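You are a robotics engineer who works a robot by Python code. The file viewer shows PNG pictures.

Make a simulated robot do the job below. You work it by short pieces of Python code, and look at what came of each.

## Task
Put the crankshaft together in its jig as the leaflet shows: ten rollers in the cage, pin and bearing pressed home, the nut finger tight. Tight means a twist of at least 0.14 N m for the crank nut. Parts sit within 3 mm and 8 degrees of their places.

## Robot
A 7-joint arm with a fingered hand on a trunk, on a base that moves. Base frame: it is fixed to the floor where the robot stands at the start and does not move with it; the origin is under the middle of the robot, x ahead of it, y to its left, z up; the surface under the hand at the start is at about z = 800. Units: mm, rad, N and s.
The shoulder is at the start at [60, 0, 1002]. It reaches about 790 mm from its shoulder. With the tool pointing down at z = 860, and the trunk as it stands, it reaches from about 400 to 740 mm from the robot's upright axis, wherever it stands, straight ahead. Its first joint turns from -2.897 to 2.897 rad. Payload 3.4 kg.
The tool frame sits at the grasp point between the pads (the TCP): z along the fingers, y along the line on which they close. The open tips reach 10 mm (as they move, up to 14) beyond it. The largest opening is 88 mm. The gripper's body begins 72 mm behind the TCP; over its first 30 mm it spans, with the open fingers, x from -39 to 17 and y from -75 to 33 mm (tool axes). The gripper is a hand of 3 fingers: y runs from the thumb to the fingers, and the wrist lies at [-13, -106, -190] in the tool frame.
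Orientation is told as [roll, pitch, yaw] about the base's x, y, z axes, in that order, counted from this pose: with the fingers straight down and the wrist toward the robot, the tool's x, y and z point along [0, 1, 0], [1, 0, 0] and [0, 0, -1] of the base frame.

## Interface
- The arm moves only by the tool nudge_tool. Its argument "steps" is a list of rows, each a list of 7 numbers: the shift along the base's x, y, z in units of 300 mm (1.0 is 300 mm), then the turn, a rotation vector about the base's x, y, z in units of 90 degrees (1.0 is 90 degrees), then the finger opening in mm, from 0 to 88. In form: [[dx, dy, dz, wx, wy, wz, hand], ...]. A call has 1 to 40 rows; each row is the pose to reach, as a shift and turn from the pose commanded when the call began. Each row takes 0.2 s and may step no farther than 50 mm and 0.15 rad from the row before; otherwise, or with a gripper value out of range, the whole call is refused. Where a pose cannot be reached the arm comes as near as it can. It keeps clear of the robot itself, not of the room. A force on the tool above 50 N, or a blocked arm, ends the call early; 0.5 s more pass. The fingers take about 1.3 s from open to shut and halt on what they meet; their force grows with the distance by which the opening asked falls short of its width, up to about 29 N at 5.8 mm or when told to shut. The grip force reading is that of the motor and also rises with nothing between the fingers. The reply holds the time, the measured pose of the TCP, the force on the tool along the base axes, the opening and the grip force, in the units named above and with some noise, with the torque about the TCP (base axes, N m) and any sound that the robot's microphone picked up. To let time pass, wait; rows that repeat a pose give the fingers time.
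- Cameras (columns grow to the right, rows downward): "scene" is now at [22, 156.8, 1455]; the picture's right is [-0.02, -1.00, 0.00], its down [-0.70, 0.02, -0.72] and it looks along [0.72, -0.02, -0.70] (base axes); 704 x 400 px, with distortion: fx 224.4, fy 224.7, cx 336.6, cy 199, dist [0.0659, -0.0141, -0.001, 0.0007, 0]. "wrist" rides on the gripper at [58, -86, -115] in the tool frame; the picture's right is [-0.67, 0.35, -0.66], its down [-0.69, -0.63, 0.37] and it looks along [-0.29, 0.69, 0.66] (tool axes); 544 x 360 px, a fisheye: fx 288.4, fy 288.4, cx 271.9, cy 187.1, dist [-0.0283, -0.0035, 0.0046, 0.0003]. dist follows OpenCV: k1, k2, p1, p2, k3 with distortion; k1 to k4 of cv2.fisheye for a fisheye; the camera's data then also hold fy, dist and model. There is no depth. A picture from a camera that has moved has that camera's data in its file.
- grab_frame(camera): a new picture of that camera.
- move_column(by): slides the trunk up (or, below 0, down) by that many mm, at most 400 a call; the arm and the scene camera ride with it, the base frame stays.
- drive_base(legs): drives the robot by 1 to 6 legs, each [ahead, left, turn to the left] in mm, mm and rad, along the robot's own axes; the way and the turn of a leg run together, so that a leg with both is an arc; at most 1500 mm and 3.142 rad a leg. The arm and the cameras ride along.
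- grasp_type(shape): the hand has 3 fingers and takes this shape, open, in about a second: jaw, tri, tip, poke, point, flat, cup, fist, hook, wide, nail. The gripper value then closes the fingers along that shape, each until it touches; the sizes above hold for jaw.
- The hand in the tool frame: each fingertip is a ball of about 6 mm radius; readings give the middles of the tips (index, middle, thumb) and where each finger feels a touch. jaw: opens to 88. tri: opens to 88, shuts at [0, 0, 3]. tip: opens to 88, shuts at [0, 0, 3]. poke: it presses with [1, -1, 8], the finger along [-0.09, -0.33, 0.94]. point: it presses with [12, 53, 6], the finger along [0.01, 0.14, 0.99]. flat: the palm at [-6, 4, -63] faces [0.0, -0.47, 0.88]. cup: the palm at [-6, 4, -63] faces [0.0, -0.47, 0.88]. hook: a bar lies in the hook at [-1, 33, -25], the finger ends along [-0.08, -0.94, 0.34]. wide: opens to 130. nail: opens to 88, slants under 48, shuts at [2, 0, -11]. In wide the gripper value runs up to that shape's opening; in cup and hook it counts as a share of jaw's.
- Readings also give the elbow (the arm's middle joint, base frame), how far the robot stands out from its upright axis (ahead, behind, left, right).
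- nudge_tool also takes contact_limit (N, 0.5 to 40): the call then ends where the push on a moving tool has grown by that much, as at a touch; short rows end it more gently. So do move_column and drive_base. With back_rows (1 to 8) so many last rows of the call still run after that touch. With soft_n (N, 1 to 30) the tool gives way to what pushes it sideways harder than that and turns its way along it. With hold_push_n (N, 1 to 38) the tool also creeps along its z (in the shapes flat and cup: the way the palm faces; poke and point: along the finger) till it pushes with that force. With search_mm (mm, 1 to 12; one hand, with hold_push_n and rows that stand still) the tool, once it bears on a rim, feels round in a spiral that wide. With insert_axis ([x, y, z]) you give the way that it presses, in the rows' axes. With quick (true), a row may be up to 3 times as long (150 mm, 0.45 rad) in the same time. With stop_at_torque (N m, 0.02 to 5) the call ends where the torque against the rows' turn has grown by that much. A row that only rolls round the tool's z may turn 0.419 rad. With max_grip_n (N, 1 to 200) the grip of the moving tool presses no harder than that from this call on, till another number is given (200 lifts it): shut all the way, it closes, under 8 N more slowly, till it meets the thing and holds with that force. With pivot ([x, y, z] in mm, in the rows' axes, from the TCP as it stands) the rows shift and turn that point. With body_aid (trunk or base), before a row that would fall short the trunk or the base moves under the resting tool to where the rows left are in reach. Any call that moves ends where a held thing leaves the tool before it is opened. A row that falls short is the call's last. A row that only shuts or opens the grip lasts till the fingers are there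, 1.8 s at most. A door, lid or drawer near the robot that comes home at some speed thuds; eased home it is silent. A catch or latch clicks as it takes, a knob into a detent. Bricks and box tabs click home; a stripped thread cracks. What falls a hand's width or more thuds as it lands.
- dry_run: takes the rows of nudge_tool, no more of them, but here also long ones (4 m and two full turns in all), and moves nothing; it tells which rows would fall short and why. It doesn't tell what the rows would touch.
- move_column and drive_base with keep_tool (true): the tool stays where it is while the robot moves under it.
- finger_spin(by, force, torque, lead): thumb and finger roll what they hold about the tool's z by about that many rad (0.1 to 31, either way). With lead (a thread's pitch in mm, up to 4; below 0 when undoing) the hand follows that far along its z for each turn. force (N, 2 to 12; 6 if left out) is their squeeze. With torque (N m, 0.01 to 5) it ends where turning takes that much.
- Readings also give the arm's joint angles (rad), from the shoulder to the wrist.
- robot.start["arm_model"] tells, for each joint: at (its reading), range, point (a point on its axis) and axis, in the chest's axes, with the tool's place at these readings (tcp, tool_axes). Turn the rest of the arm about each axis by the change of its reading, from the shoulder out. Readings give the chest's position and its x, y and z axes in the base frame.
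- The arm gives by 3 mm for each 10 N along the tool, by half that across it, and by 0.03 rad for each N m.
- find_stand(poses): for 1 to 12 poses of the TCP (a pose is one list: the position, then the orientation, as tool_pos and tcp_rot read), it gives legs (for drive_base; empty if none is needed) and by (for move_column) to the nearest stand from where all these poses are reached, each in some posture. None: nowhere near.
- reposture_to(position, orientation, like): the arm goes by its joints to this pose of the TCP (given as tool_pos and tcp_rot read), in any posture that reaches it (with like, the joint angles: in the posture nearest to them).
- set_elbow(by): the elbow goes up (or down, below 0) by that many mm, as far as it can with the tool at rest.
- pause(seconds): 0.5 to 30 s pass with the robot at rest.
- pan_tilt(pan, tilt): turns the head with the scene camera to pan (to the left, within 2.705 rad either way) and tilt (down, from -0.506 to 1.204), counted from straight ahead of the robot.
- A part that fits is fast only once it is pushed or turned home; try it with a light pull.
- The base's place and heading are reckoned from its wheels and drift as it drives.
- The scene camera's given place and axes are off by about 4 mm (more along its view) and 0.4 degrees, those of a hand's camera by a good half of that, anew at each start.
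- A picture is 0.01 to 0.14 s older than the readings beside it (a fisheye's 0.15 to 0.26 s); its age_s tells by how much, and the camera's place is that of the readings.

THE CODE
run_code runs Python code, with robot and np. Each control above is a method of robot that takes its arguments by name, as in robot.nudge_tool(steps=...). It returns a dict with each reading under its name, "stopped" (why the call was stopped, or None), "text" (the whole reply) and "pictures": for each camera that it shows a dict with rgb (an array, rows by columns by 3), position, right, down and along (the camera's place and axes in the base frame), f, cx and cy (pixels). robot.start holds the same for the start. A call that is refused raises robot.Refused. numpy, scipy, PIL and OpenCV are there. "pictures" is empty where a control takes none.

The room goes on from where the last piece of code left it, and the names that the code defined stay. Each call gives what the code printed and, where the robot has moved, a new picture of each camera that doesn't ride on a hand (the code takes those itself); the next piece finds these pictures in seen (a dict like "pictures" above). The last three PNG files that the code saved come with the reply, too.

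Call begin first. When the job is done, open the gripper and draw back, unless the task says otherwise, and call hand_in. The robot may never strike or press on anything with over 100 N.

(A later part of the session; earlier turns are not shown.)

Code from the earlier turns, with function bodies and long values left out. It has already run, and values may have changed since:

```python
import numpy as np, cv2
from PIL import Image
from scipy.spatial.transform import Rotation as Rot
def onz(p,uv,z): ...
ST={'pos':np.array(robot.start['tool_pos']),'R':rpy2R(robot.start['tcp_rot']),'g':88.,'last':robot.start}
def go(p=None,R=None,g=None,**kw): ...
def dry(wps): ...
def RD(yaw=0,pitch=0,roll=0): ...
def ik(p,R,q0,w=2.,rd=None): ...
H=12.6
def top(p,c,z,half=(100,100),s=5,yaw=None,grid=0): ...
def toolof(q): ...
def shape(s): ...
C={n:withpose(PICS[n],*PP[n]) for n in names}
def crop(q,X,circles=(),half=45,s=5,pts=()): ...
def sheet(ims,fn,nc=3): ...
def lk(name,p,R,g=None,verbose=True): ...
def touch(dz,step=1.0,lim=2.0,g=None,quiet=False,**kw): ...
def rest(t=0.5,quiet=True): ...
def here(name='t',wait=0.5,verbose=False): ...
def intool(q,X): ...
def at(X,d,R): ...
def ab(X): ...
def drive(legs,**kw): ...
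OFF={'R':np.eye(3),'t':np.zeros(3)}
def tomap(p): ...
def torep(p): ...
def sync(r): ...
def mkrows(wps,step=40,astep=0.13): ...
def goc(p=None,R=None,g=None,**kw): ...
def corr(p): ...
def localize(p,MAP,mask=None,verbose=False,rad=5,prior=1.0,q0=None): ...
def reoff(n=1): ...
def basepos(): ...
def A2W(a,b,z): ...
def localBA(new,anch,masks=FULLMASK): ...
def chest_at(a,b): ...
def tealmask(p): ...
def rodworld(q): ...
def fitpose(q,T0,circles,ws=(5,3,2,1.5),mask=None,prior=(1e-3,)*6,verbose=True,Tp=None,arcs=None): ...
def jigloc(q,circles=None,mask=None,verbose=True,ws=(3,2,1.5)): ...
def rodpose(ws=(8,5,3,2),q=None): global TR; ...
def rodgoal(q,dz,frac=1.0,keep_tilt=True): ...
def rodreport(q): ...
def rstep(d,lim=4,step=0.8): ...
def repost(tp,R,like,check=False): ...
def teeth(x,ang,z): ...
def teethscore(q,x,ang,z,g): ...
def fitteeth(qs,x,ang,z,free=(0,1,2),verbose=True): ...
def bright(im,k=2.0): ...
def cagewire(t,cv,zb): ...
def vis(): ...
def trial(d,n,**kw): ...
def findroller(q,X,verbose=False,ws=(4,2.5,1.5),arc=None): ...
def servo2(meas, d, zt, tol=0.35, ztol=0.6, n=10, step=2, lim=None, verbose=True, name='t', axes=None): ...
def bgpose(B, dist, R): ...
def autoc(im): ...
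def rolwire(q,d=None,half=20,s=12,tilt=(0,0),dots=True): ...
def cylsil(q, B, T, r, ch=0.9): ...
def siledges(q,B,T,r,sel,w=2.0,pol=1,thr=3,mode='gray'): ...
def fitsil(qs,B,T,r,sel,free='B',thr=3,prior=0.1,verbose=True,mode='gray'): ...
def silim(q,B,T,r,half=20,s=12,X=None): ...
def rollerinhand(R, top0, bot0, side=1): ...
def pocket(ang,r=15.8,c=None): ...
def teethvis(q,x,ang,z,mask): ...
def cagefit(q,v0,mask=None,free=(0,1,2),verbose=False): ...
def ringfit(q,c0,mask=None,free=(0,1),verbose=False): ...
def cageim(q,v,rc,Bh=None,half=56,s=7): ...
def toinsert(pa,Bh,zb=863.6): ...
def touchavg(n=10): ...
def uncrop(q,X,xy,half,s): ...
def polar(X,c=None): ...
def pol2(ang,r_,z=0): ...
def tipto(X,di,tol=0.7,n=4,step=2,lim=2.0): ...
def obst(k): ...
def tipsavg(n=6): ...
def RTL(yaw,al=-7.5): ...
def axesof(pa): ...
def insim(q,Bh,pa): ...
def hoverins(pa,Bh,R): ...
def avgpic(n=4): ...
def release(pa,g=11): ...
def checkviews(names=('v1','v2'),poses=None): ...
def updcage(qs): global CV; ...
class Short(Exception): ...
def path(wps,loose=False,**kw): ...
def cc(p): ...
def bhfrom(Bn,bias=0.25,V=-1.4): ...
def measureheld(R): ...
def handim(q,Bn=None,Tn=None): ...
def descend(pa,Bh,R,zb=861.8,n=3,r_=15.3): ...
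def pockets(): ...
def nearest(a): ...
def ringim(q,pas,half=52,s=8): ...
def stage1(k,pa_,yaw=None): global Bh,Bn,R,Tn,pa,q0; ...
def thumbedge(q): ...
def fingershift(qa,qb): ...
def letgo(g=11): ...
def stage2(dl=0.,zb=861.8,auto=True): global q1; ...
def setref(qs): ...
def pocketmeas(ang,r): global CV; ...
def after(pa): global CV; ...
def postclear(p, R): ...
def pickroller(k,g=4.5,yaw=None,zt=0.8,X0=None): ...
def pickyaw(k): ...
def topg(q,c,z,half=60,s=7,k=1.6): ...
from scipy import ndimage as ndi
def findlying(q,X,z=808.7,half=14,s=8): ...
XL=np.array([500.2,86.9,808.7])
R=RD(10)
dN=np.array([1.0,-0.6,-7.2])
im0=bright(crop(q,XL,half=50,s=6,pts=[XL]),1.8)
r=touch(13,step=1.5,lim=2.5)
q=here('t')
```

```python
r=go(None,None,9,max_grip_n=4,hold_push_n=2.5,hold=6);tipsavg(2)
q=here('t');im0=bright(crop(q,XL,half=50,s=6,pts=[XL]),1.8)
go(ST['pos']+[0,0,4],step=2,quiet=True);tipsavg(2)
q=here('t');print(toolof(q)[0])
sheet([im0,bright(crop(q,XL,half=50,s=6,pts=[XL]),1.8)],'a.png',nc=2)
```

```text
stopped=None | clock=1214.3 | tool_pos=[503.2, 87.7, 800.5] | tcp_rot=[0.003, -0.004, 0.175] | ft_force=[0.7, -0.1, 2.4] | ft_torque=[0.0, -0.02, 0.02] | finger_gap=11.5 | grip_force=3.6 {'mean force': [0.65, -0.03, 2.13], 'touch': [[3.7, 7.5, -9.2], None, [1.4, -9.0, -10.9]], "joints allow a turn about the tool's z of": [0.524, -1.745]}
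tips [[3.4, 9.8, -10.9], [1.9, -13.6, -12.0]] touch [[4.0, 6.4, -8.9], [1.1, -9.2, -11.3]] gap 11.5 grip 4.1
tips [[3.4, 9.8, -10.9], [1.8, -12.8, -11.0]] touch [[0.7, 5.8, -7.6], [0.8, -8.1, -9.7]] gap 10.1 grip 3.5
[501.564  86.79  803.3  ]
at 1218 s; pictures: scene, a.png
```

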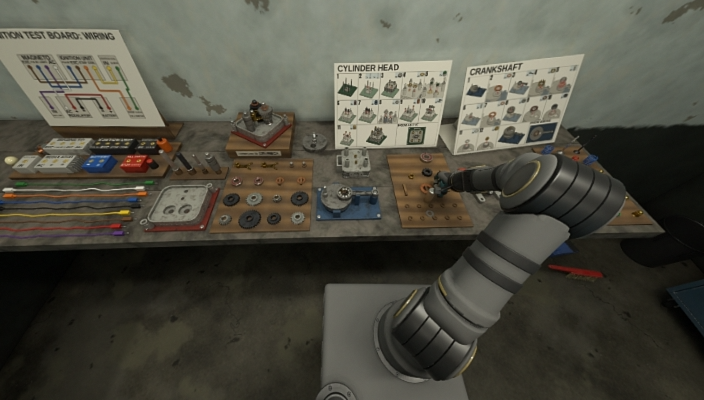

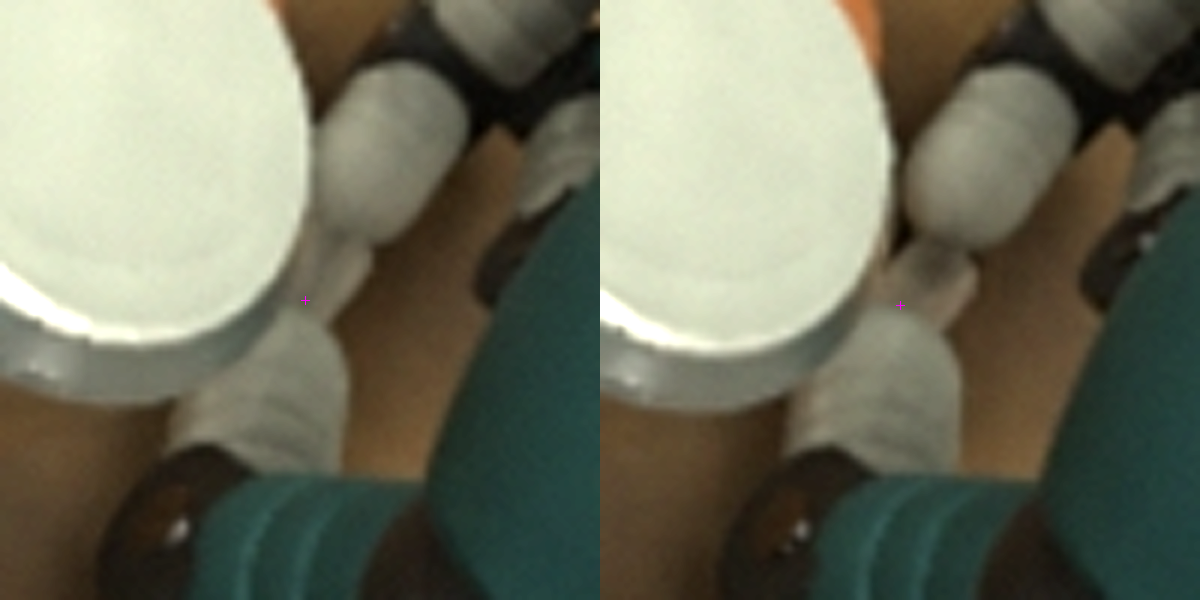

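```python
z=ST['pos'][2]+0.8
r=path([(np.array([538,82,z]),None,None),(np.array([539,82,z]),RD(72),None)],step=5,astep=0.07,quiet=True,contact_limit=4.);tipsavg(2)
q=here('t');t,Rm=toolof(q);print(t,ST['last']['joint angles'])
im0=bright(crop(q,t+[0,0,7],half=50,s=6),1.8)
r=touch(5,step=0.8,lim=1.5);q=here('t');t,Rm=toolof(q);print(t)
sheet([im0,bright(crop(q,t+[0,0,7],half=50,s=6),1.8)],'a.png',nc=2)
```

```text
tips [[3.4, 9.8, -10.9], [1.8, -12.8, -11.0]] touch [[1.0, 6.2, -6.4], [0.6, -7.8, -10.4]] gap 10.0 grip 3.0
[537.479  83.668 803.75 ] [0.744, 1.101, 0.274, 0.965, 0.435, 1.183, -1.847]
stopped=stopped in row 5: the force on the tool changed by as much as was asked; the commanded pose now lies on the row's line, as far along as the tool got | clock=1226.6 | tool_pos=[538.9, 85.7, 802.5] | tcp_rot=[-0.006, -0.002, 1.26] | ft_force=[0.0, 0.8, 0.3] | ft_torque=[0.02, 0.0, 0.0] | finger_gap=10.1 | grip_force=2.7 {'touch': [[1.2, 5.9, -7.3], None, [0.9, -7.9, -10.7]], "joints allow a turn about the tool's z of": [3.491, -0.349], 'stopped in row 5': "the force on the tool changed by as much as was asked; the commanded pose now lies on the row's line, as far along as the tool got"}
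stopped=stopped in row 5: the force on the tool changed by as much as was asked; the commanded pose now lies on the row's line, as far along as the tool got | clock=1226.6 | tool_pos=[538.9, 85.7, 802.5] | tcp_rot=[-0.006, -0.002, 1.26] | ft_force=[0.0, 0.8, 0.3] | ft_torque=[0.02, 0.0, 0.0] | finger_gap=10.1 | grip_force=2.7 {'touch': [[1.2, 5.9, -7.3], None, [0.9, -7.9, -10.7]], "joints allow a turn about the tool's z of": [3.491, -0.349], 'stopped in row 5': "the force on the tool changed by as much as was asked; the commanded pose now lies on the row's line, as far along as the tool got"}
[538.275  83.701 802.801]
at 1227 s; pictures: scene, a.png
```

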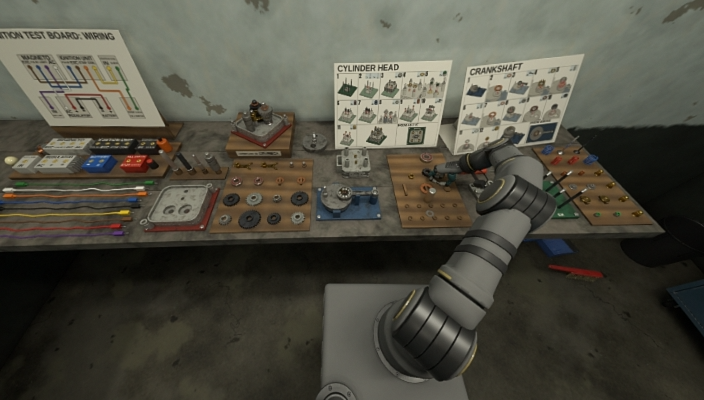

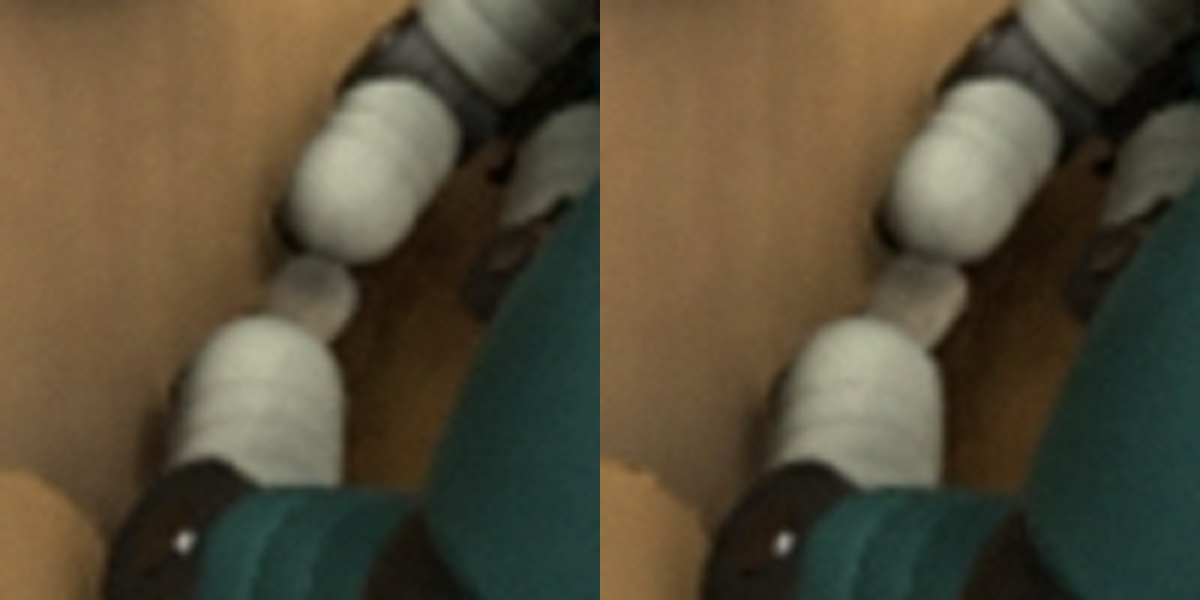

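```python
for g in(13,16.5,24):go(None,None,g,quiet=True,hold=1)
rest(1.0)
for i in range(2):
    r=go(np.r_[ST['pos'][:2],850],step=8,quiet=True)
    if not r['stopped']:break
path([(np.array([560,75,905]),RD(40),None),(np.array([575,70,905]),RD(H),None)],quiet=True,step=25)
here('w1');lk('w2',[575,35,895],RD(-25))
for k in('w1','w2'):print(findlying(C[k],[538,83],half=25))
sheet([topg(C[k],[540,85],808.7) for k in('w1','w2')],'a.png',nc=2)
```

```text
loc 118 [1.356 0.496 0.395 0.01  0.35  0.861] 0.19
(array([538.388,  81.669, 808.7  ]), np.float64(55.56816988721533), array([13.5,  5.4]))
(array([538.021,  81.284, 808.7  ]), np.float64(54.81944886568806), array([13.3,  5.3]))
at 1237 s; pictures: scene, a.png
```

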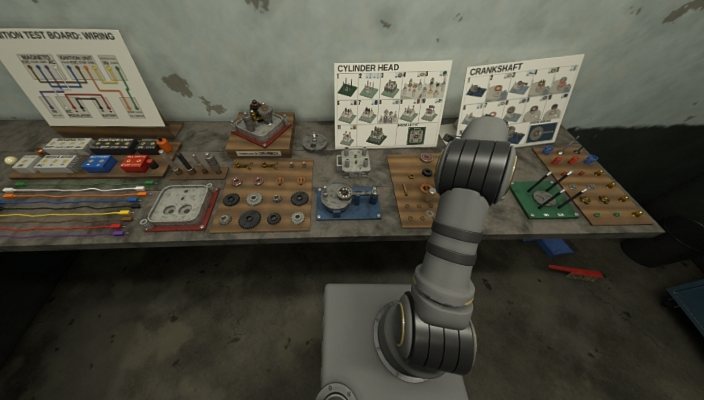

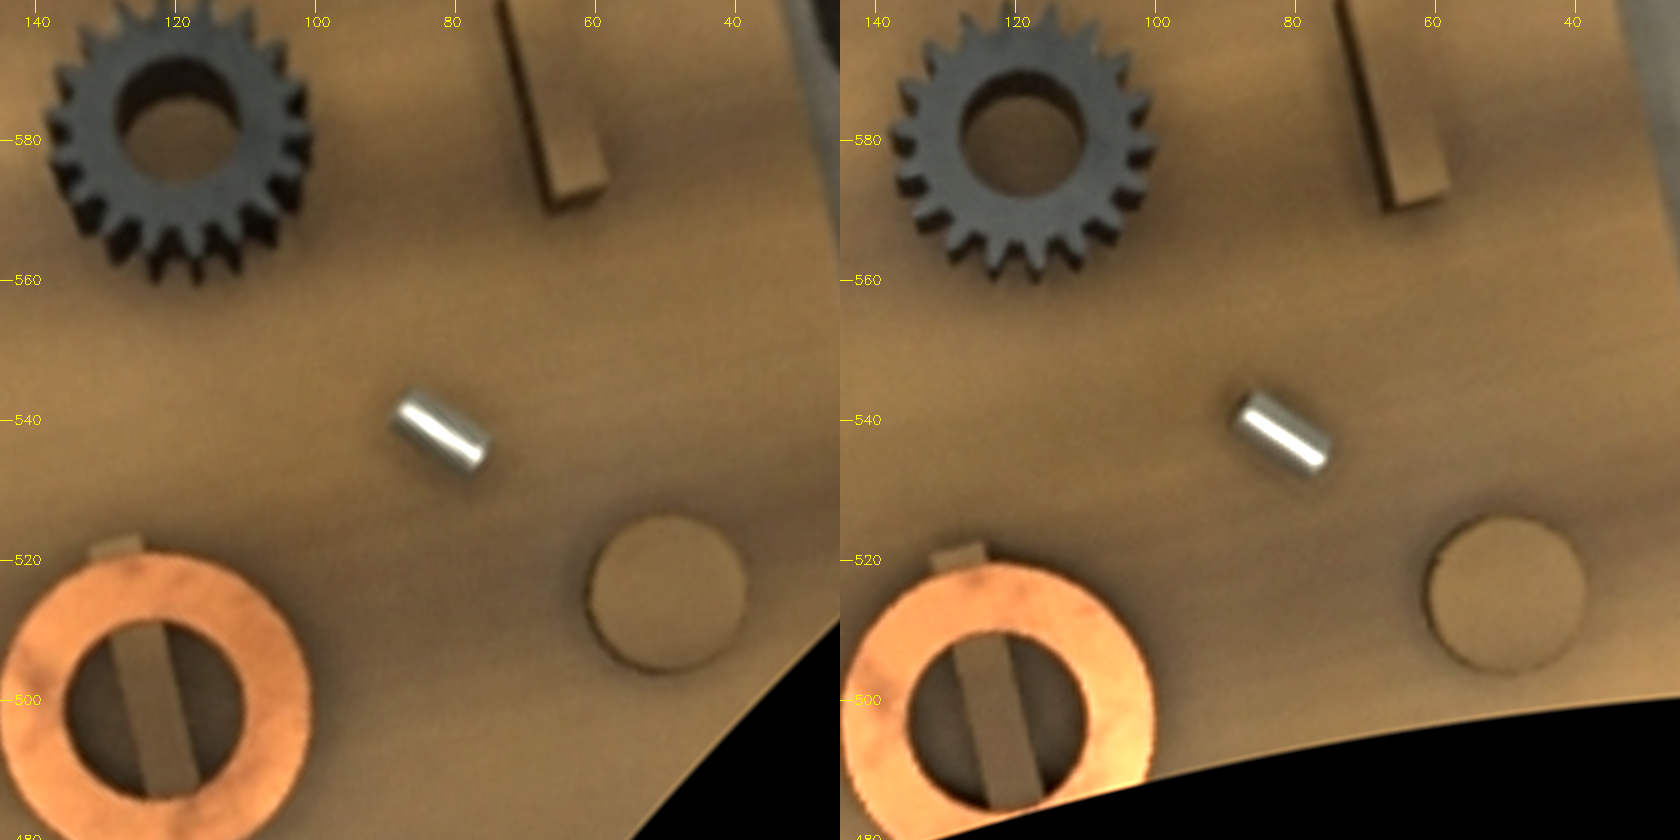

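```python
XL=np.array([538.1,81.4,808.7]);AXL=55.
shape('tip');go(None,None,20,quiet=True)
def RB(yaw,b):return RD(yaw)@Rot.from_rotvec([0,np.radians(b),0]).as_matrix()
uA=-np.array([np.cos(np.radians(AXL)),np.sin(np.radians(AXL)),0]);mM=np.array([.4,-.3,2.9])
Rp=RB(AXL-90,48);Rq=RB(AXL-90,-42)
pp=at(XL+3*uA+[0,0,3],mM,Rp);print(pp)
dry([(pp+[0,0,60],Rp,20),(pp,Rp,20),(pp+[0,0,5],RB(AXL-90,20),20),(pp+[0,0,8],RB(AXL-90,-10),20),(pp+[0,0,8],Rq,20)])
q_=np.array(ST['last']['joint angles']);print(q_)
for b in(48,25,0,-20,-42):
    q_,e=ik(torep(pp),OFF['R'].T@RB(AXL-90,b),q_);print(b,q_.round(2),round(e,2))
```

```text
[535.235  76.786 813.343]
every row is in reach
fingertips at the last pose, as now bent (base frame): [[547.0, 68.0, 820.0], [545.0, 98.0, 857.0], [522.0, 87.0, 821.0]]
[ 0.145  0.672 -0.457  1.449  0.342  0.45  -0.04 ]
48 [ 0.24  0.82 -0.49  1.88  2.23  0.86 -1.33] 0.14
25 [ 0.06  0.71 -0.55  1.86  1.98  0.41 -1.23] 0.03
0 [-0.47  1.07 -1.12  1.72  1.34  0.48 -0.38] 0.11
-20 [-0.6   1.4  -1.35  1.54  1.03  0.7  -0.01] 0.04
-42 [-0.58  1.65 -1.5   1.27  0.78  0.95  0.19] 0.03
at 1240 s; pictures: scene
```

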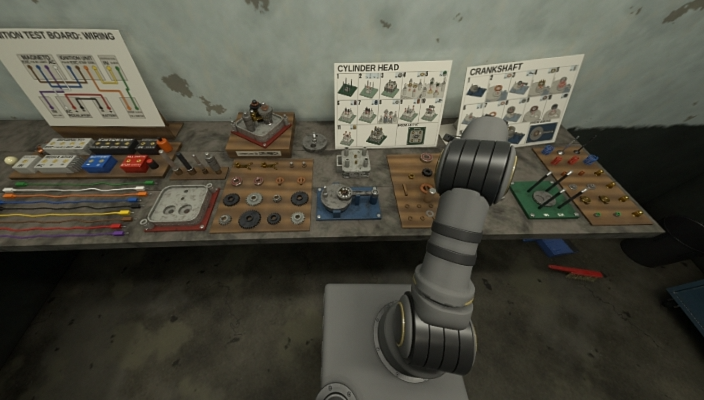

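```python
ph=pp+[0,0,80]
go(ph,RB(AXL-90,0),quiet=True,step=20,astep=0.1)
for b in(24,48,24,0,-21,-42):
    r=go(ph,RB(AXL-90,b),quiet=True,astep=0.08);print(b,r['joint angles'],r['elbow'],(tomap(r['tool_pos'])-ph).round(1),r['clock'])
    if b in(48,-42):C['b%d'%b]=here('t')
ims=[cv2.resize(bright(C[k]['rgb'],1.5),None,fx=1.6,fy=1.6,interpolation=cv2.INTER_CUBIC) for k in('b48','b-42')];sheet(ims,'a.png',nc=2);print([C[k].get('nloc') for k in('b48','b-42')])
```

```text
24 [0.59, 0.429, 0.073, 1.85, 0.761, 0.169, -0.281] [151.8, 139.7, 1237.1] [-0.4 -1.8  0.3] 1243.2
48 [1.616, 0.956, 1.162, 1.929, 0.988, -0.075, -0.927] [86.5, -21.2, 1153.1] [-0.8 -2.2  0.8] 1244.8
24 [0.564, 0.426, 0.04, 1.852, 0.827, 0.178, -0.339] [152.1, 142.1, 1236.7] [-0.4 -1.7  1.1] 1247.0
0 [-0.251, 0.604, -0.771, 1.696, 0.267, 0.408, 0.311] [179.7, 244.6, 1215.2] [-0.7  0.9  0.7] 1248.6
-21 [-0.442, 0.855, -0.97, 1.506, 0.07, 0.656, 0.466] [205.7, 295.3, 1169.8] [-0.2  0.9  0.5] 1250.2
-42 [-0.471, 1.091, -1.033, 1.285, -0.072, 0.911, 0.496] [224.5, 315.9, 1119.0] [-0.2 -0.2  1.4] 1251.8
[609, 47]
at 1252 s; pictures: scene, a.png
```

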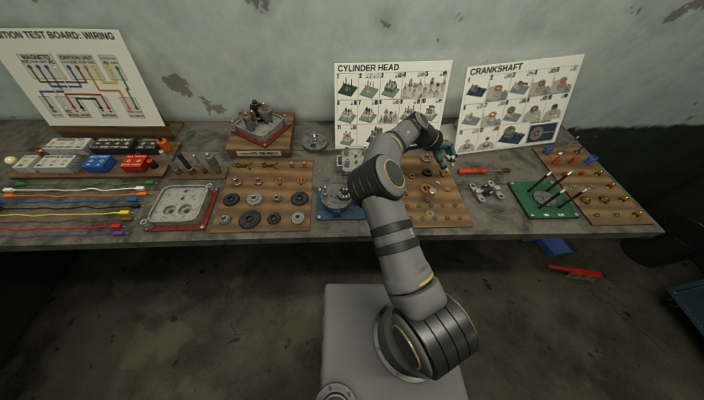

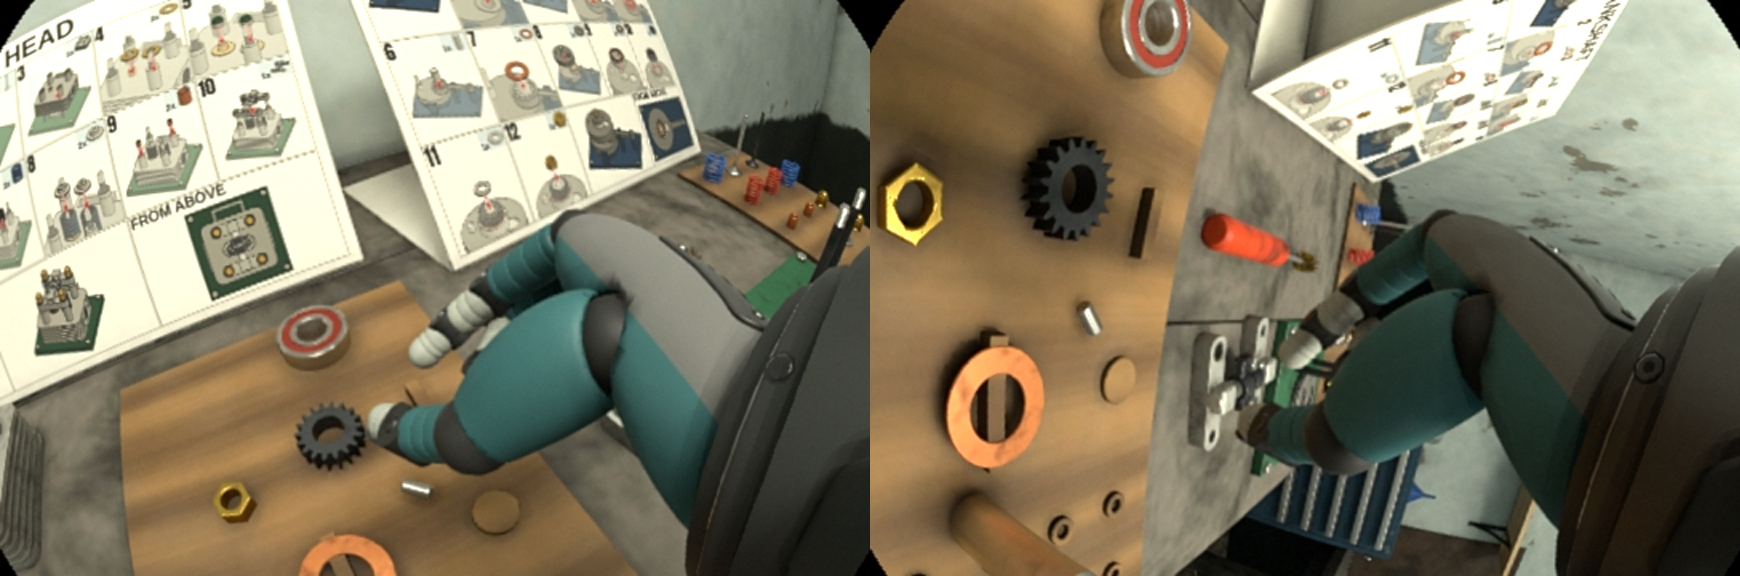

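```python
go(ph,RB(AXL-90,0),quiet=True,astep=0.1)
lk('w6',[560,-40,960],RD(-25))
im=topg(C['w6'],[500,20],815,half=110,s=4).copy()
pts=[]
for x in(-39,):
    for y in np.linspace(-75,33,12):
        for z in(-72,-102):
            P=pp+Rp@[x,y,z];cv2.circle(im,(int((20+110-P[1])*4),int((500+110-P[0])*4)),3,(255,0,0) if z==-72 else(0,0,255),-1);pts.append(P[2])
print(min(pts));Image.fromarray(im).save('a.png')
```

```text
loc 124 [-1.274 -0.156  1.194 -0.73   0.833 -0.219] 0.28
832.5379762924691
at 1256 s; pictures: scene, a.png
```

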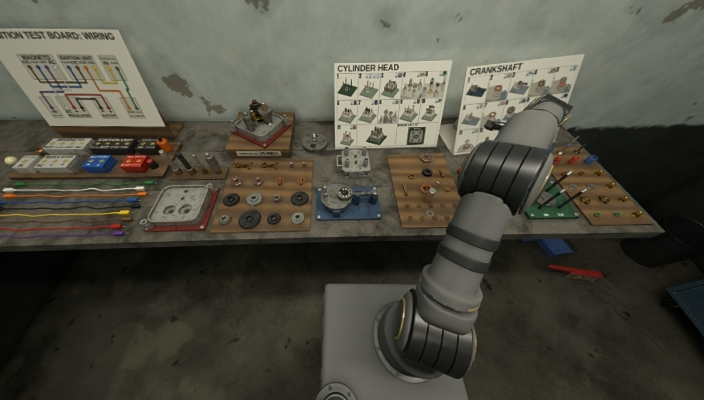

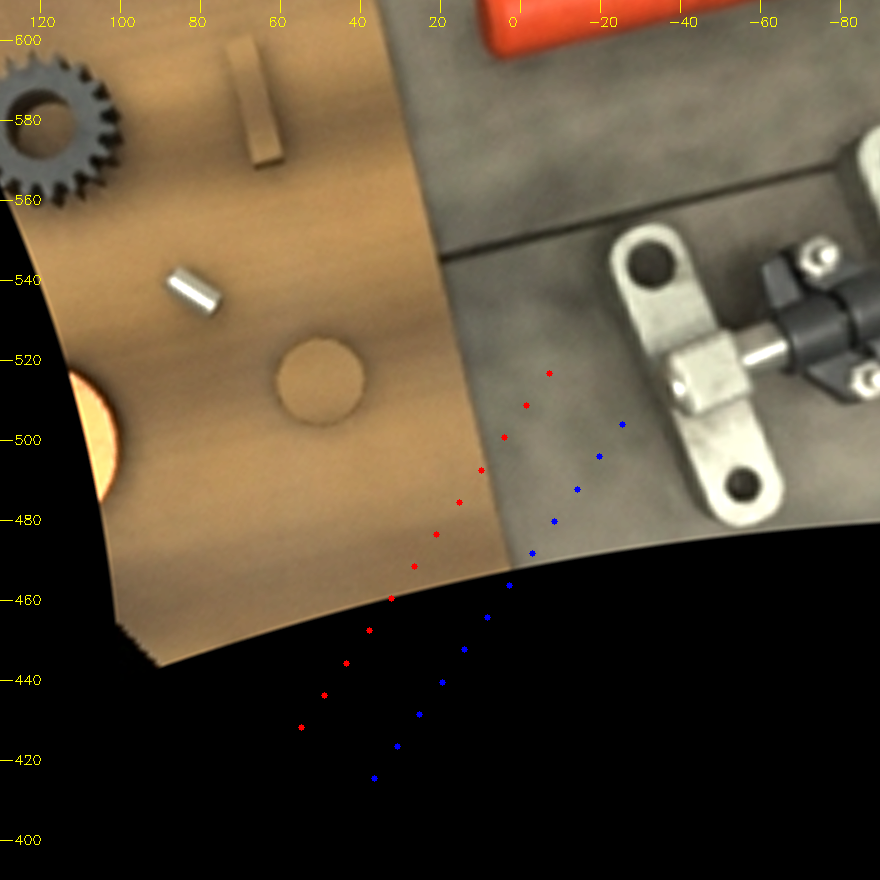

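```python
path([(ph,RB(AXL-90,0),20),(ph,Rp,20)],quiet=True,step=25,astep=0.08)
r=go(pp+[0,0,22],Rp,20,quiet=True,step=8,contact_limit=3.)
G=XL+3*uA
q,X,e,ok=servo2(lambda q:G,mM,pp[2]+7,tol=0.6,ztol=1,n=6,step=3,lim=2.5)
print(findlying(q,XL),q['nloc'])
def lyim(q,X=None):
    t,Rm=toolof(q);return bright(crop(q,XL,half=40,s=7,pts=[XL+7*uA,XL-7*uA,t+Rm@[.5,15.5,3.5],t+Rm@[.3,-16.5,2.5]]),1.6)
sheet([lyim(q)],'a.png',nc=1);print(ST['last']['joint angles'])
```

```text
err [  0.07   0.58 -16.01];  err [ 0.12 -0.84  1.15];  err [0.14 0.56 0.06]; ok
(array([531.479,  81.238, 808.7  ]), np.float64(70.96673490074375), array([24.3, 16.3])) 375
[1.649, 1.351, 1.197, 1.892, 0.794, -0.237, -1.082]
at 1267 s; pictures: scene, a.png
```

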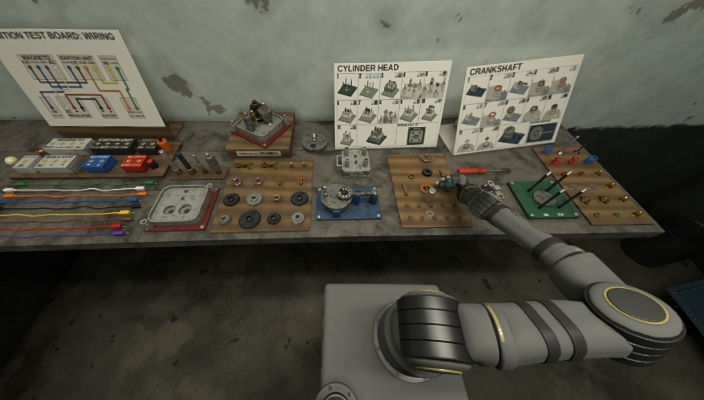

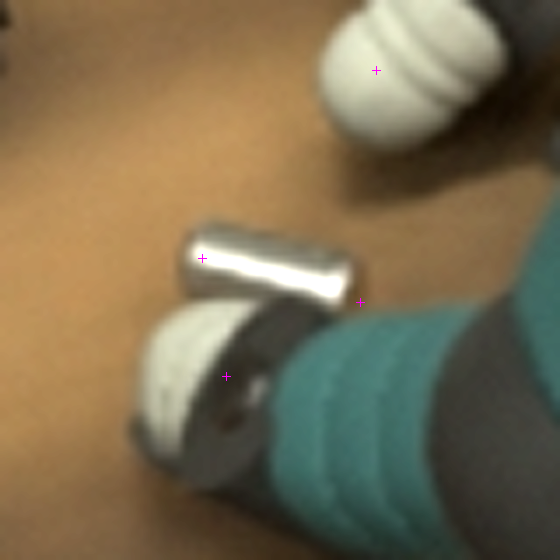

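```python
P1=onz(q,uncrop(q,XL,(195,257),40,7),808.7);P2=onz(q,uncrop(q,XL,(350,289),40,7),808.7);print(P1,P2,np.linalg.norm(P1-P2),np.degrees(np.arctan2(*(P1-P2)[[1,0]])))
XL=(P1+P2)/2;G=XL+3*uA
q,X,e,ok=servo2(lambda q:G,mM,pp[2]+3,tol=0.5,ztol=0.8,n=6,step=2,lim=2.5)
r=touch(6,step=0.8,lim=2.0,quiet=True);q=here('t');t,Rm=toolof(q);print('mid',t+Rm@mM,'G',G,ST['last'].get('touch'),ST['last']['mean force'])
sheet([lyim(q)],'a.png',nc=1)
```

```text
[542.414  87.711 808.7  ] [535.565  76.146 808.7  ] 13.441114279282637 59.36501217444166
  err [ 1.27  0.91 -4.2 ];  err [ 0.15 -0.62 -0.66];  err [-0.76  0.48 -0.28];  err [ 0.06 -0.43  0.66]; ok
stopped=stopped in row 4: the force on the tool changed by as much as was asked; the commanded pose now lies on the row's line, as far along as the tool got | clock=1272.5 | tool_pos=[536.9, 79.3, 816.8] | tcp_rot=[0.841, -0.001, -0.606] | ft_force=[-0.9, 0.5, 1.5] | ft_torque=[0.04, 0.0, 0.0] | finger_gap=14.4 | grip_force=0.0 {'touch': [None, None, [-3.8, -18.0, 10.0]], "joints allow a turn about the tool's z of": [2.443, -2.094], 'stopped in row 4': "the force on the tool changed by as much as was asked; the commanded pose now lies on the row's line, as far along as the tool got"}
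mid [536.747  79.716 814.36 ] G [537.268  79.471 808.7  ] [None, None, [-4.0, -17.7, 10.6]] [-0.14, 0.5, 1.76]
at 1273 s; pictures: scene, a.png
```

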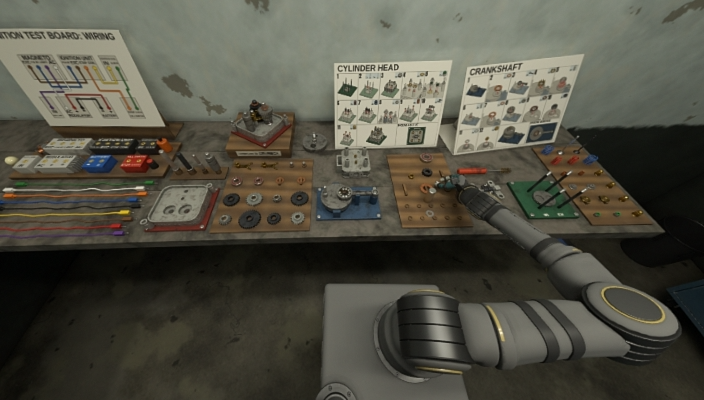

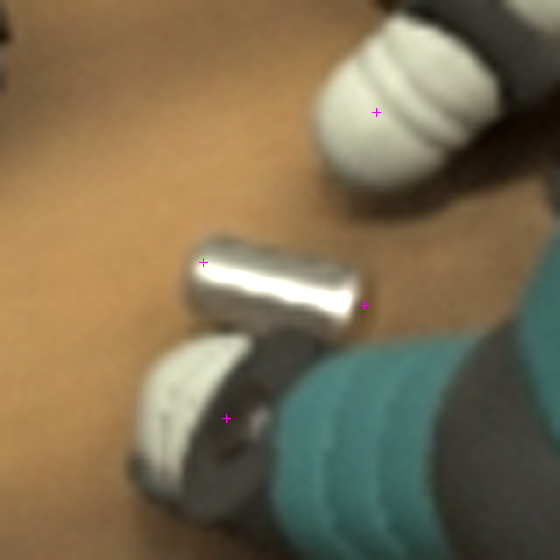

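```python
XL=XL+np.array([-0.5,0.1,0]);G=XL+3*uA
w=Rot.from_rotvec(uA*np.radians(9)).as_matrix()
if (w@Rp)[2,1]>Rp[2,1]:w=w.T
Rp2=w@Rp;print((Rp2@[.8,8,3.5]).round(1),(Rp2@[.3,-8.5,2.3]).round(1),(Rp2@[-4,-10,10.3]).round(1))
go(ST['pos']+[0,0,4],quiet=True,step=2);go(None,Rp2,15,quiet=True,astep=0.04)
# the roller must lie on the bisector below the tips' midpoint
nrm=np.cross(Rp2[:,1],uA);nrm*=np.sign(-nrm[2]);dG=mM+Rp2.T@(nrm*4.2);print(dG)
q,X,e,ok=servo2(lambda q:G,dG,808.7-(Rp2@dG)[2]+1.8,tol=0.5,ztol=0.8,n=8,step=2,lim=2.5)
r=touch(4,step=0.6,lim=1.5,quiet=True);q=here('t');t,Rm=toolof(q);print('mid',t+Rm@mM,'G',G,ST['last'].get('touch'),ST['last']['mean force'])
sheet([lyim(q)],'a.png',nc=1)
```

```text
[ 8.  -1.8 -3. ] [-6.   6.5  0. ] [-6.5 10.6 -8.2]
[-2.721 -0.3    5.71 ]
  err [-0.13  0.1  -2.53];  err [ 0.69  0.46 -1.13];stopped=stopped in row 1: the force on the tool changed by as much as was asked; the commanded pose now lies on the row's line, as far along as the tool got | clock=1278.0 | tool_pos=[535.4, 78.4, 818.3] | tcp_rot=[0.839, 0.157, -0.605] | ft_force=[0.1, -0.1, 2.2] | ft_torque=[0.02, -0.02, -0.01] | finger_gap=13.0 | grip_force=0.2 {'touch': [[-3.4, 14.3, 9.7], None, None], "joints allow a turn about the tool's z of": [0.175, -1.92], 'stopped in row 1': "the force on the tool changed by as much as was asked; the commanded pose now lies on the row's line, as far along as the tool got"}
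 stopped [ 0.724  0.472 -1.986]
stopped=stopped in row 3: the force on the tool changed by as much as was asked; the commanded pose now lies on the row's line, as far along as the tool got | clock=1279.6 | tool_pos=[535.5, 78.8, 817.2] | tcp_rot=[0.839, 0.155, -0.605] | ft_force=[0.3, -0.9, 3.1] | ft_torque=[-0.01, -0.03, -0.04] | finger_gap=13.4 | grip_force=0.1 {'touch': [[-3.8, 13.7, 9.9], None, None], "joints allow a turn about the tool's z of": [0.175, -1.92], 'stopped in row 3': "the force on the tool changed by as much as was asked; the commanded pose now lies on the row's line, as far along as the tool got"}
mid [536.157  78.863 815.789] G [536.768  79.571 808.7  ] [[-3.9, 14.8, 9.0], None, None] [0.44, -0.82, 2.82]
at 1280 s; pictures: scene, a.png
```

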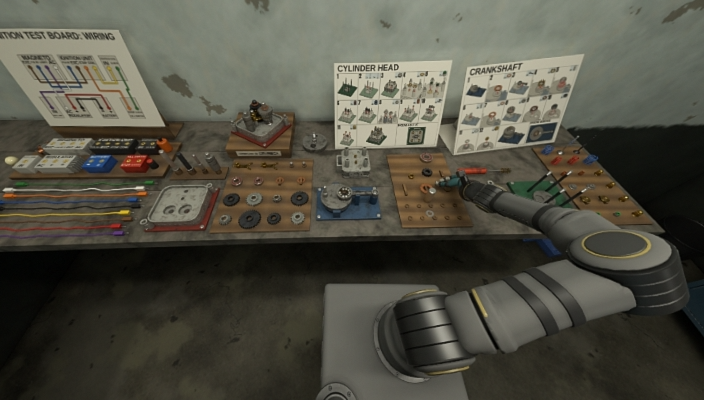

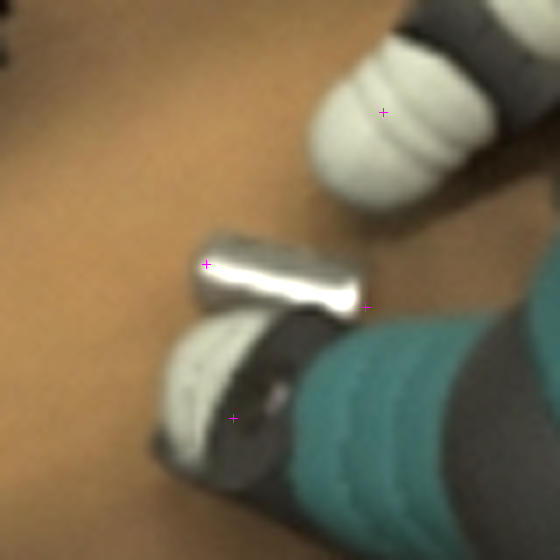

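```python
go(ST['pos']+[0,0,55],quiet=True,step=8);go(None,Rp,None,quiet=True,astep=0.06)
shape('nail');go(None,None,18,quiet=True,hold=2);r=rest(0.5);print(r['fingertips'])
mN=np.array([1.6,-0.5,-10.7]);G=XL+3*uA
p1=at(G+[0,0,4],mN,Rp);print(p1)
r=go(p1+[0,0,18],Rp,18,quiet=True,step=8,contact_limit=3.)
def lyim(q,X=None):
    t,Rm=toolof(q);f=np.array(ST['last']['fingertips']);return bright(crop(q,XL,half=40,s=7,pts=[XL+7*uA,XL-7*uA,t+Rm@f[0],t+Rm@f[2]]),1.6)
q,X,e,ok=servo2(lambda q:G,mN,p1[2]+4,tol=0.5,ztol=1,n=6,step=2,lim=2.5);im0=lyim(q)
r=touch(7,step=0.8,lim=2.0,quiet=True);q=here('t');t,Rm=toolof(q);print('mid',t+Rm@mN,'G',G,ST['last'].get('touch'),ST['last']['mean force'])
sheet([im0,lyim(q)],'a.png',nc=2)
```

```text
[[0.8, 14.1, -10.0], [-6.9, -3.4, -40.6], [2.5, -15.8, -11.7]]
[541.125  84.921 804.351]
  err [ -0.34  -0.78 -12.91];  err [ 0.11  0.21 -0.16]; ok
stopped=stopped in row 9: the force on the tool changed by as much as was asked; the commanded pose now lies on the row's line, as far along as the tool got | clock=1294.7 | tool_pos=[540.4, 86.3, 803.7] | tcp_rot=[0.837, 0.009, -0.614] | ft_force=[-0.3, -0.4, 2.4] | ft_torque=[0.0, 0.0, -0.01] | finger_gap=18.7 | grip_force=0.1 {'touch': [[-2.3, 18.2, -6.1], None, None], "joints allow a turn about the tool's z of": [2.443, -2.094], 'stopped in row 9': "the force on the tool changed by as much as was asked; the commanded pose now lies on the row's line, as far along as the tool got"}
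mid [536.861  79.507 812.778] G [536.768  79.571 808.7  ] [[-2.7, 17.7, -6.0], None, None] [-0.2, -0.31, 2.08]
at 1295 s; pictures: scene, a.png
```

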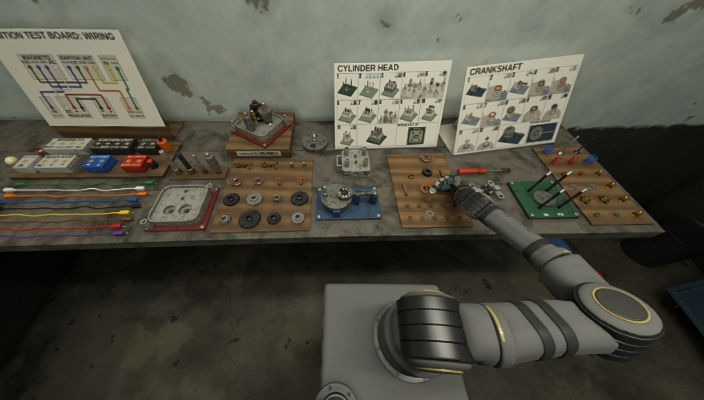

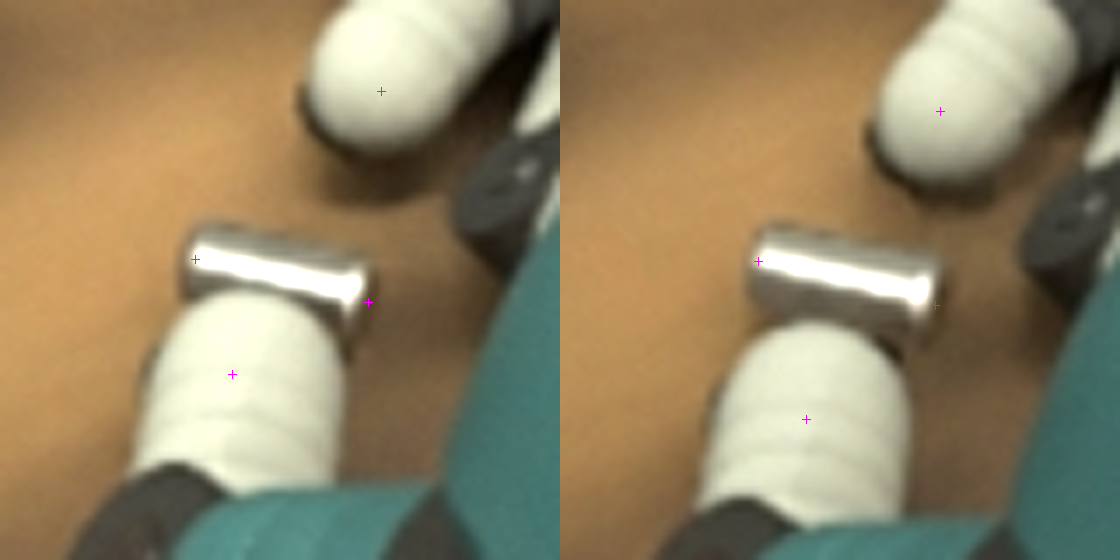

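```python
r=go(None,None,2,max_grip_n=3,hold=5);tipsavg(1)
q=here('t');ims=[lyim(q)]
r=go(ST['pos']+[0,0,4.5],step=1.5,quiet=True);tipsavg(2)
q=here('t');ims.append(lyim(q));t,Rm=toolof(q);print('mid',t+Rm@mN,ST['last'].get('touch'))
sheet(ims,'a.png',nc=2)
```

```text
stopped=None | clock=1297.0 | tool_pos=[542.0, 86.9, 803.5] | tcp_rot=[0.84, 0.01, -0.614] | ft_force=[0.3, -0.3, 0.3] | ft_torque=[0.0, 0.0, 0.01] | finger_gap=3.4 | grip_force=2.7 {'mean force': [0.04, 0.01, 1.32], 'touch': [[1.4, 1.6, -8.8], None, [1.6, -5.2, -8.8]], "joints allow a turn about the tool's z of": [2.443, -2.094]}
tips [[3.0, 5.5, -11.3], [1.4, -10.7, -11.8]] touch [[0.9, 2.5, -8.0], [1.6, -5.6, -9.4]] gap 3.4 grip 3.0
tips [[3.0, 5.5, -11.3], [1.4, -10.7, -11.8]] touch [[1.0, 1.6, -8.4], [0.6, -5.1, -9.4]] gap 3.4 grip 2.9
mid [536.965  80.082 818.072] [[0.7, 1.8, -8.4], None, [0.8, -4.9, -9.5]]
at 1301 s; pictures: scene, a.png
```

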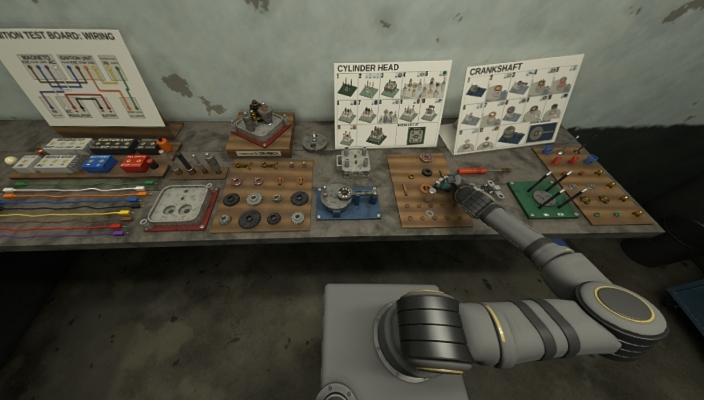

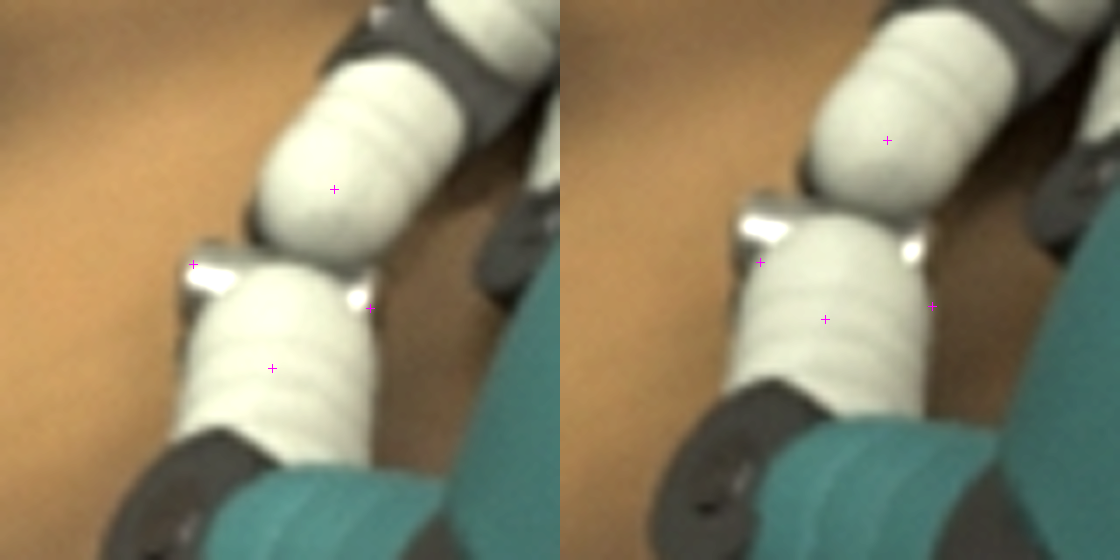

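```python
mid_old=np.array([536.861,79.507,812.778])
dB=mN+Rp.T@(XL-7*uA-mid_old)+[0,-1.0,0];dA=mN+Rp.T@(XL+7*uA-mid_old)+[0,-1.0,0];dP=dB+Rp.T@np.array([0,0,-3.5])
Pv=ST['pos']+ST['R']@dP;print(dB,dA,Pv)
wps=[(at(Pv,dP,RB(AXL-90,b)),RB(AXL-90,b),None) for b in np.linspace(48,-42,21)[1:]]
r=path(wps,step=40,astep=0.1,quiet=True,hold=1);tipsavg(1)
q=here('t');t,Rm=toolof(q);print('B',t+Rm@dB,'A',t+Rm@dA,q['nloc'],ST['last']['joint angles'])
def stim(q):
    t,Rm=toolof(q);B=t+Rm@dB;A=t+Rm@dA
    return bright(crop(q,(A+B)/2,[[*B,3.5],[*A,3.5],[*B[:2],805.2,3.5]],half=36,s=10),1.7)
sheet([stim(q)],'a.png',nc=1)
```

```text
[ 5.26  -1.613 -0.54 ] [ -4.107  -1.613 -10.944] [540.392  87.185 808.983]
tips [[3.0, 5.2, -9.9], [2.2, -8.5, -11.7]] touch [[1.1, 0.4, -6.8], [-1.5, -4.9, -4.9]] gap 2.4 grip 0.6
B [544.847  90.505 809.409] A [544.824  90.522 823.409] 0 [0.534, 1.166, 0.75, 1.216, 1.438, -1.459, -1.99]
at 1306 s; pictures: scene, a.png
```

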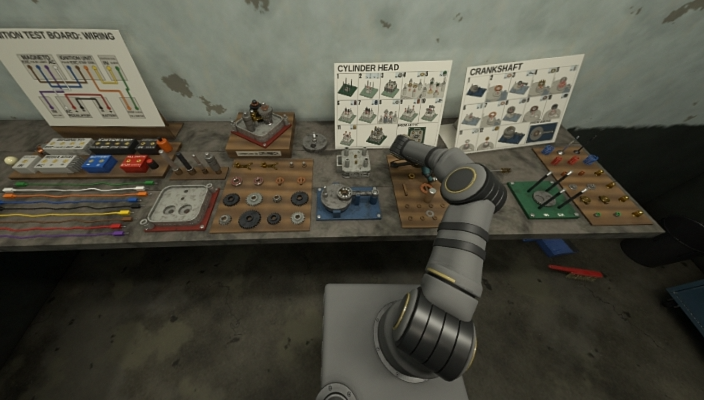

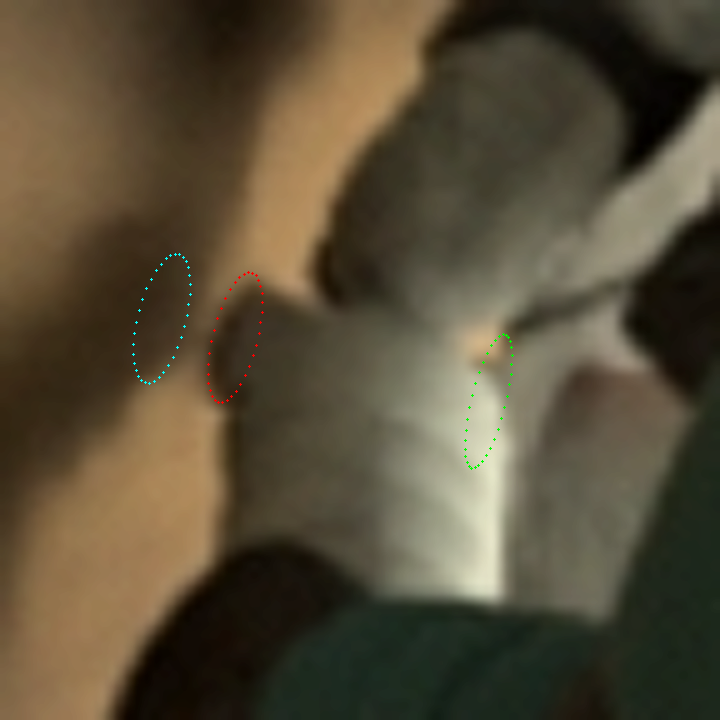

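```python
r=touch(4.2,step=0.7,lim=1.2,quiet=True);tipsavg(1)
q=here('t');t,Rm=toolof(q);print('B',t+Rm@dB,ST['last']['mean force'])
sheet([stim(q)],'a.png',nc=1)
```

```text
tips [[3.0, 5.2, -9.9], [2.2, -8.5, -11.7]] touch [[-0.2, 1.4, -7.2], [-0.2, -4.4, -6.4]] gap 2.0 grip 0.9
B [545.377  91.204 804.857] [0.34, 0.33, 0.11]
at 1309 s; pictures: scene, a.png
```

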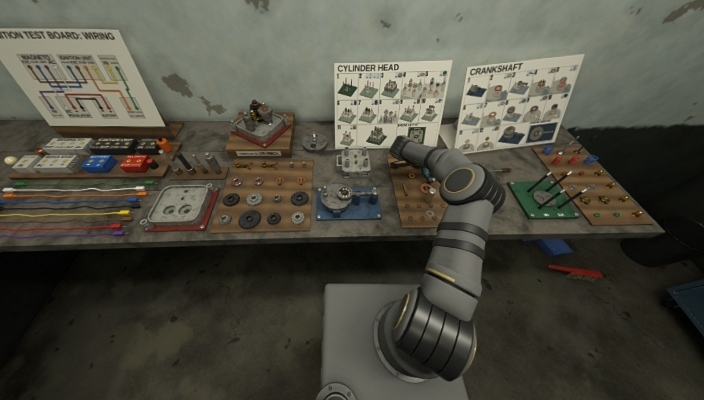

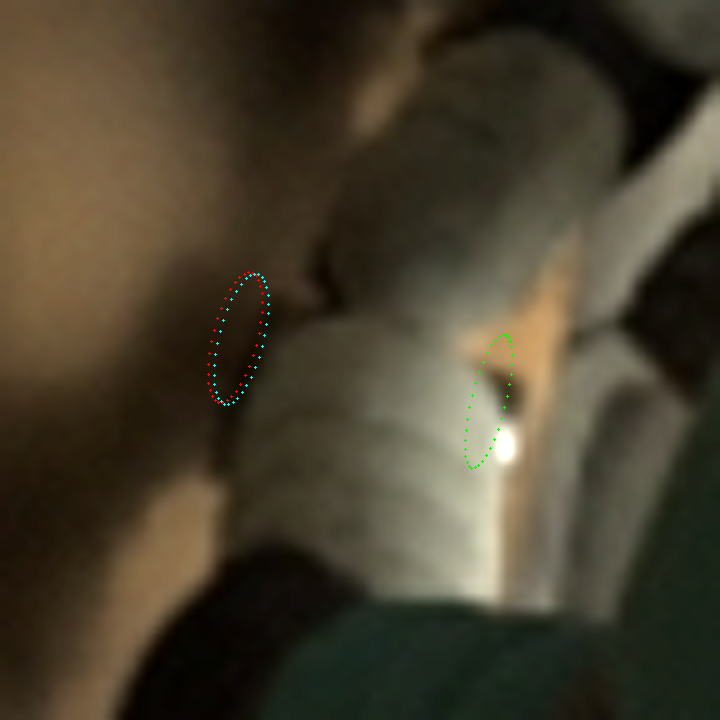

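```python
ims=[]
for g in(5.5,9,13,24):
    go(None,None,g,quiet=True,hold=1);q=here('t');print(g,ST['last'].get('touch'));ims.append(cv2.resize(stim(q),None,fx=.6,fy=.6))
sheet(ims,'a.png',nc=4)
```

```text
5.5 None
9 None
13 None
24 None
at 1314 s; pictures: scene, a.png
```

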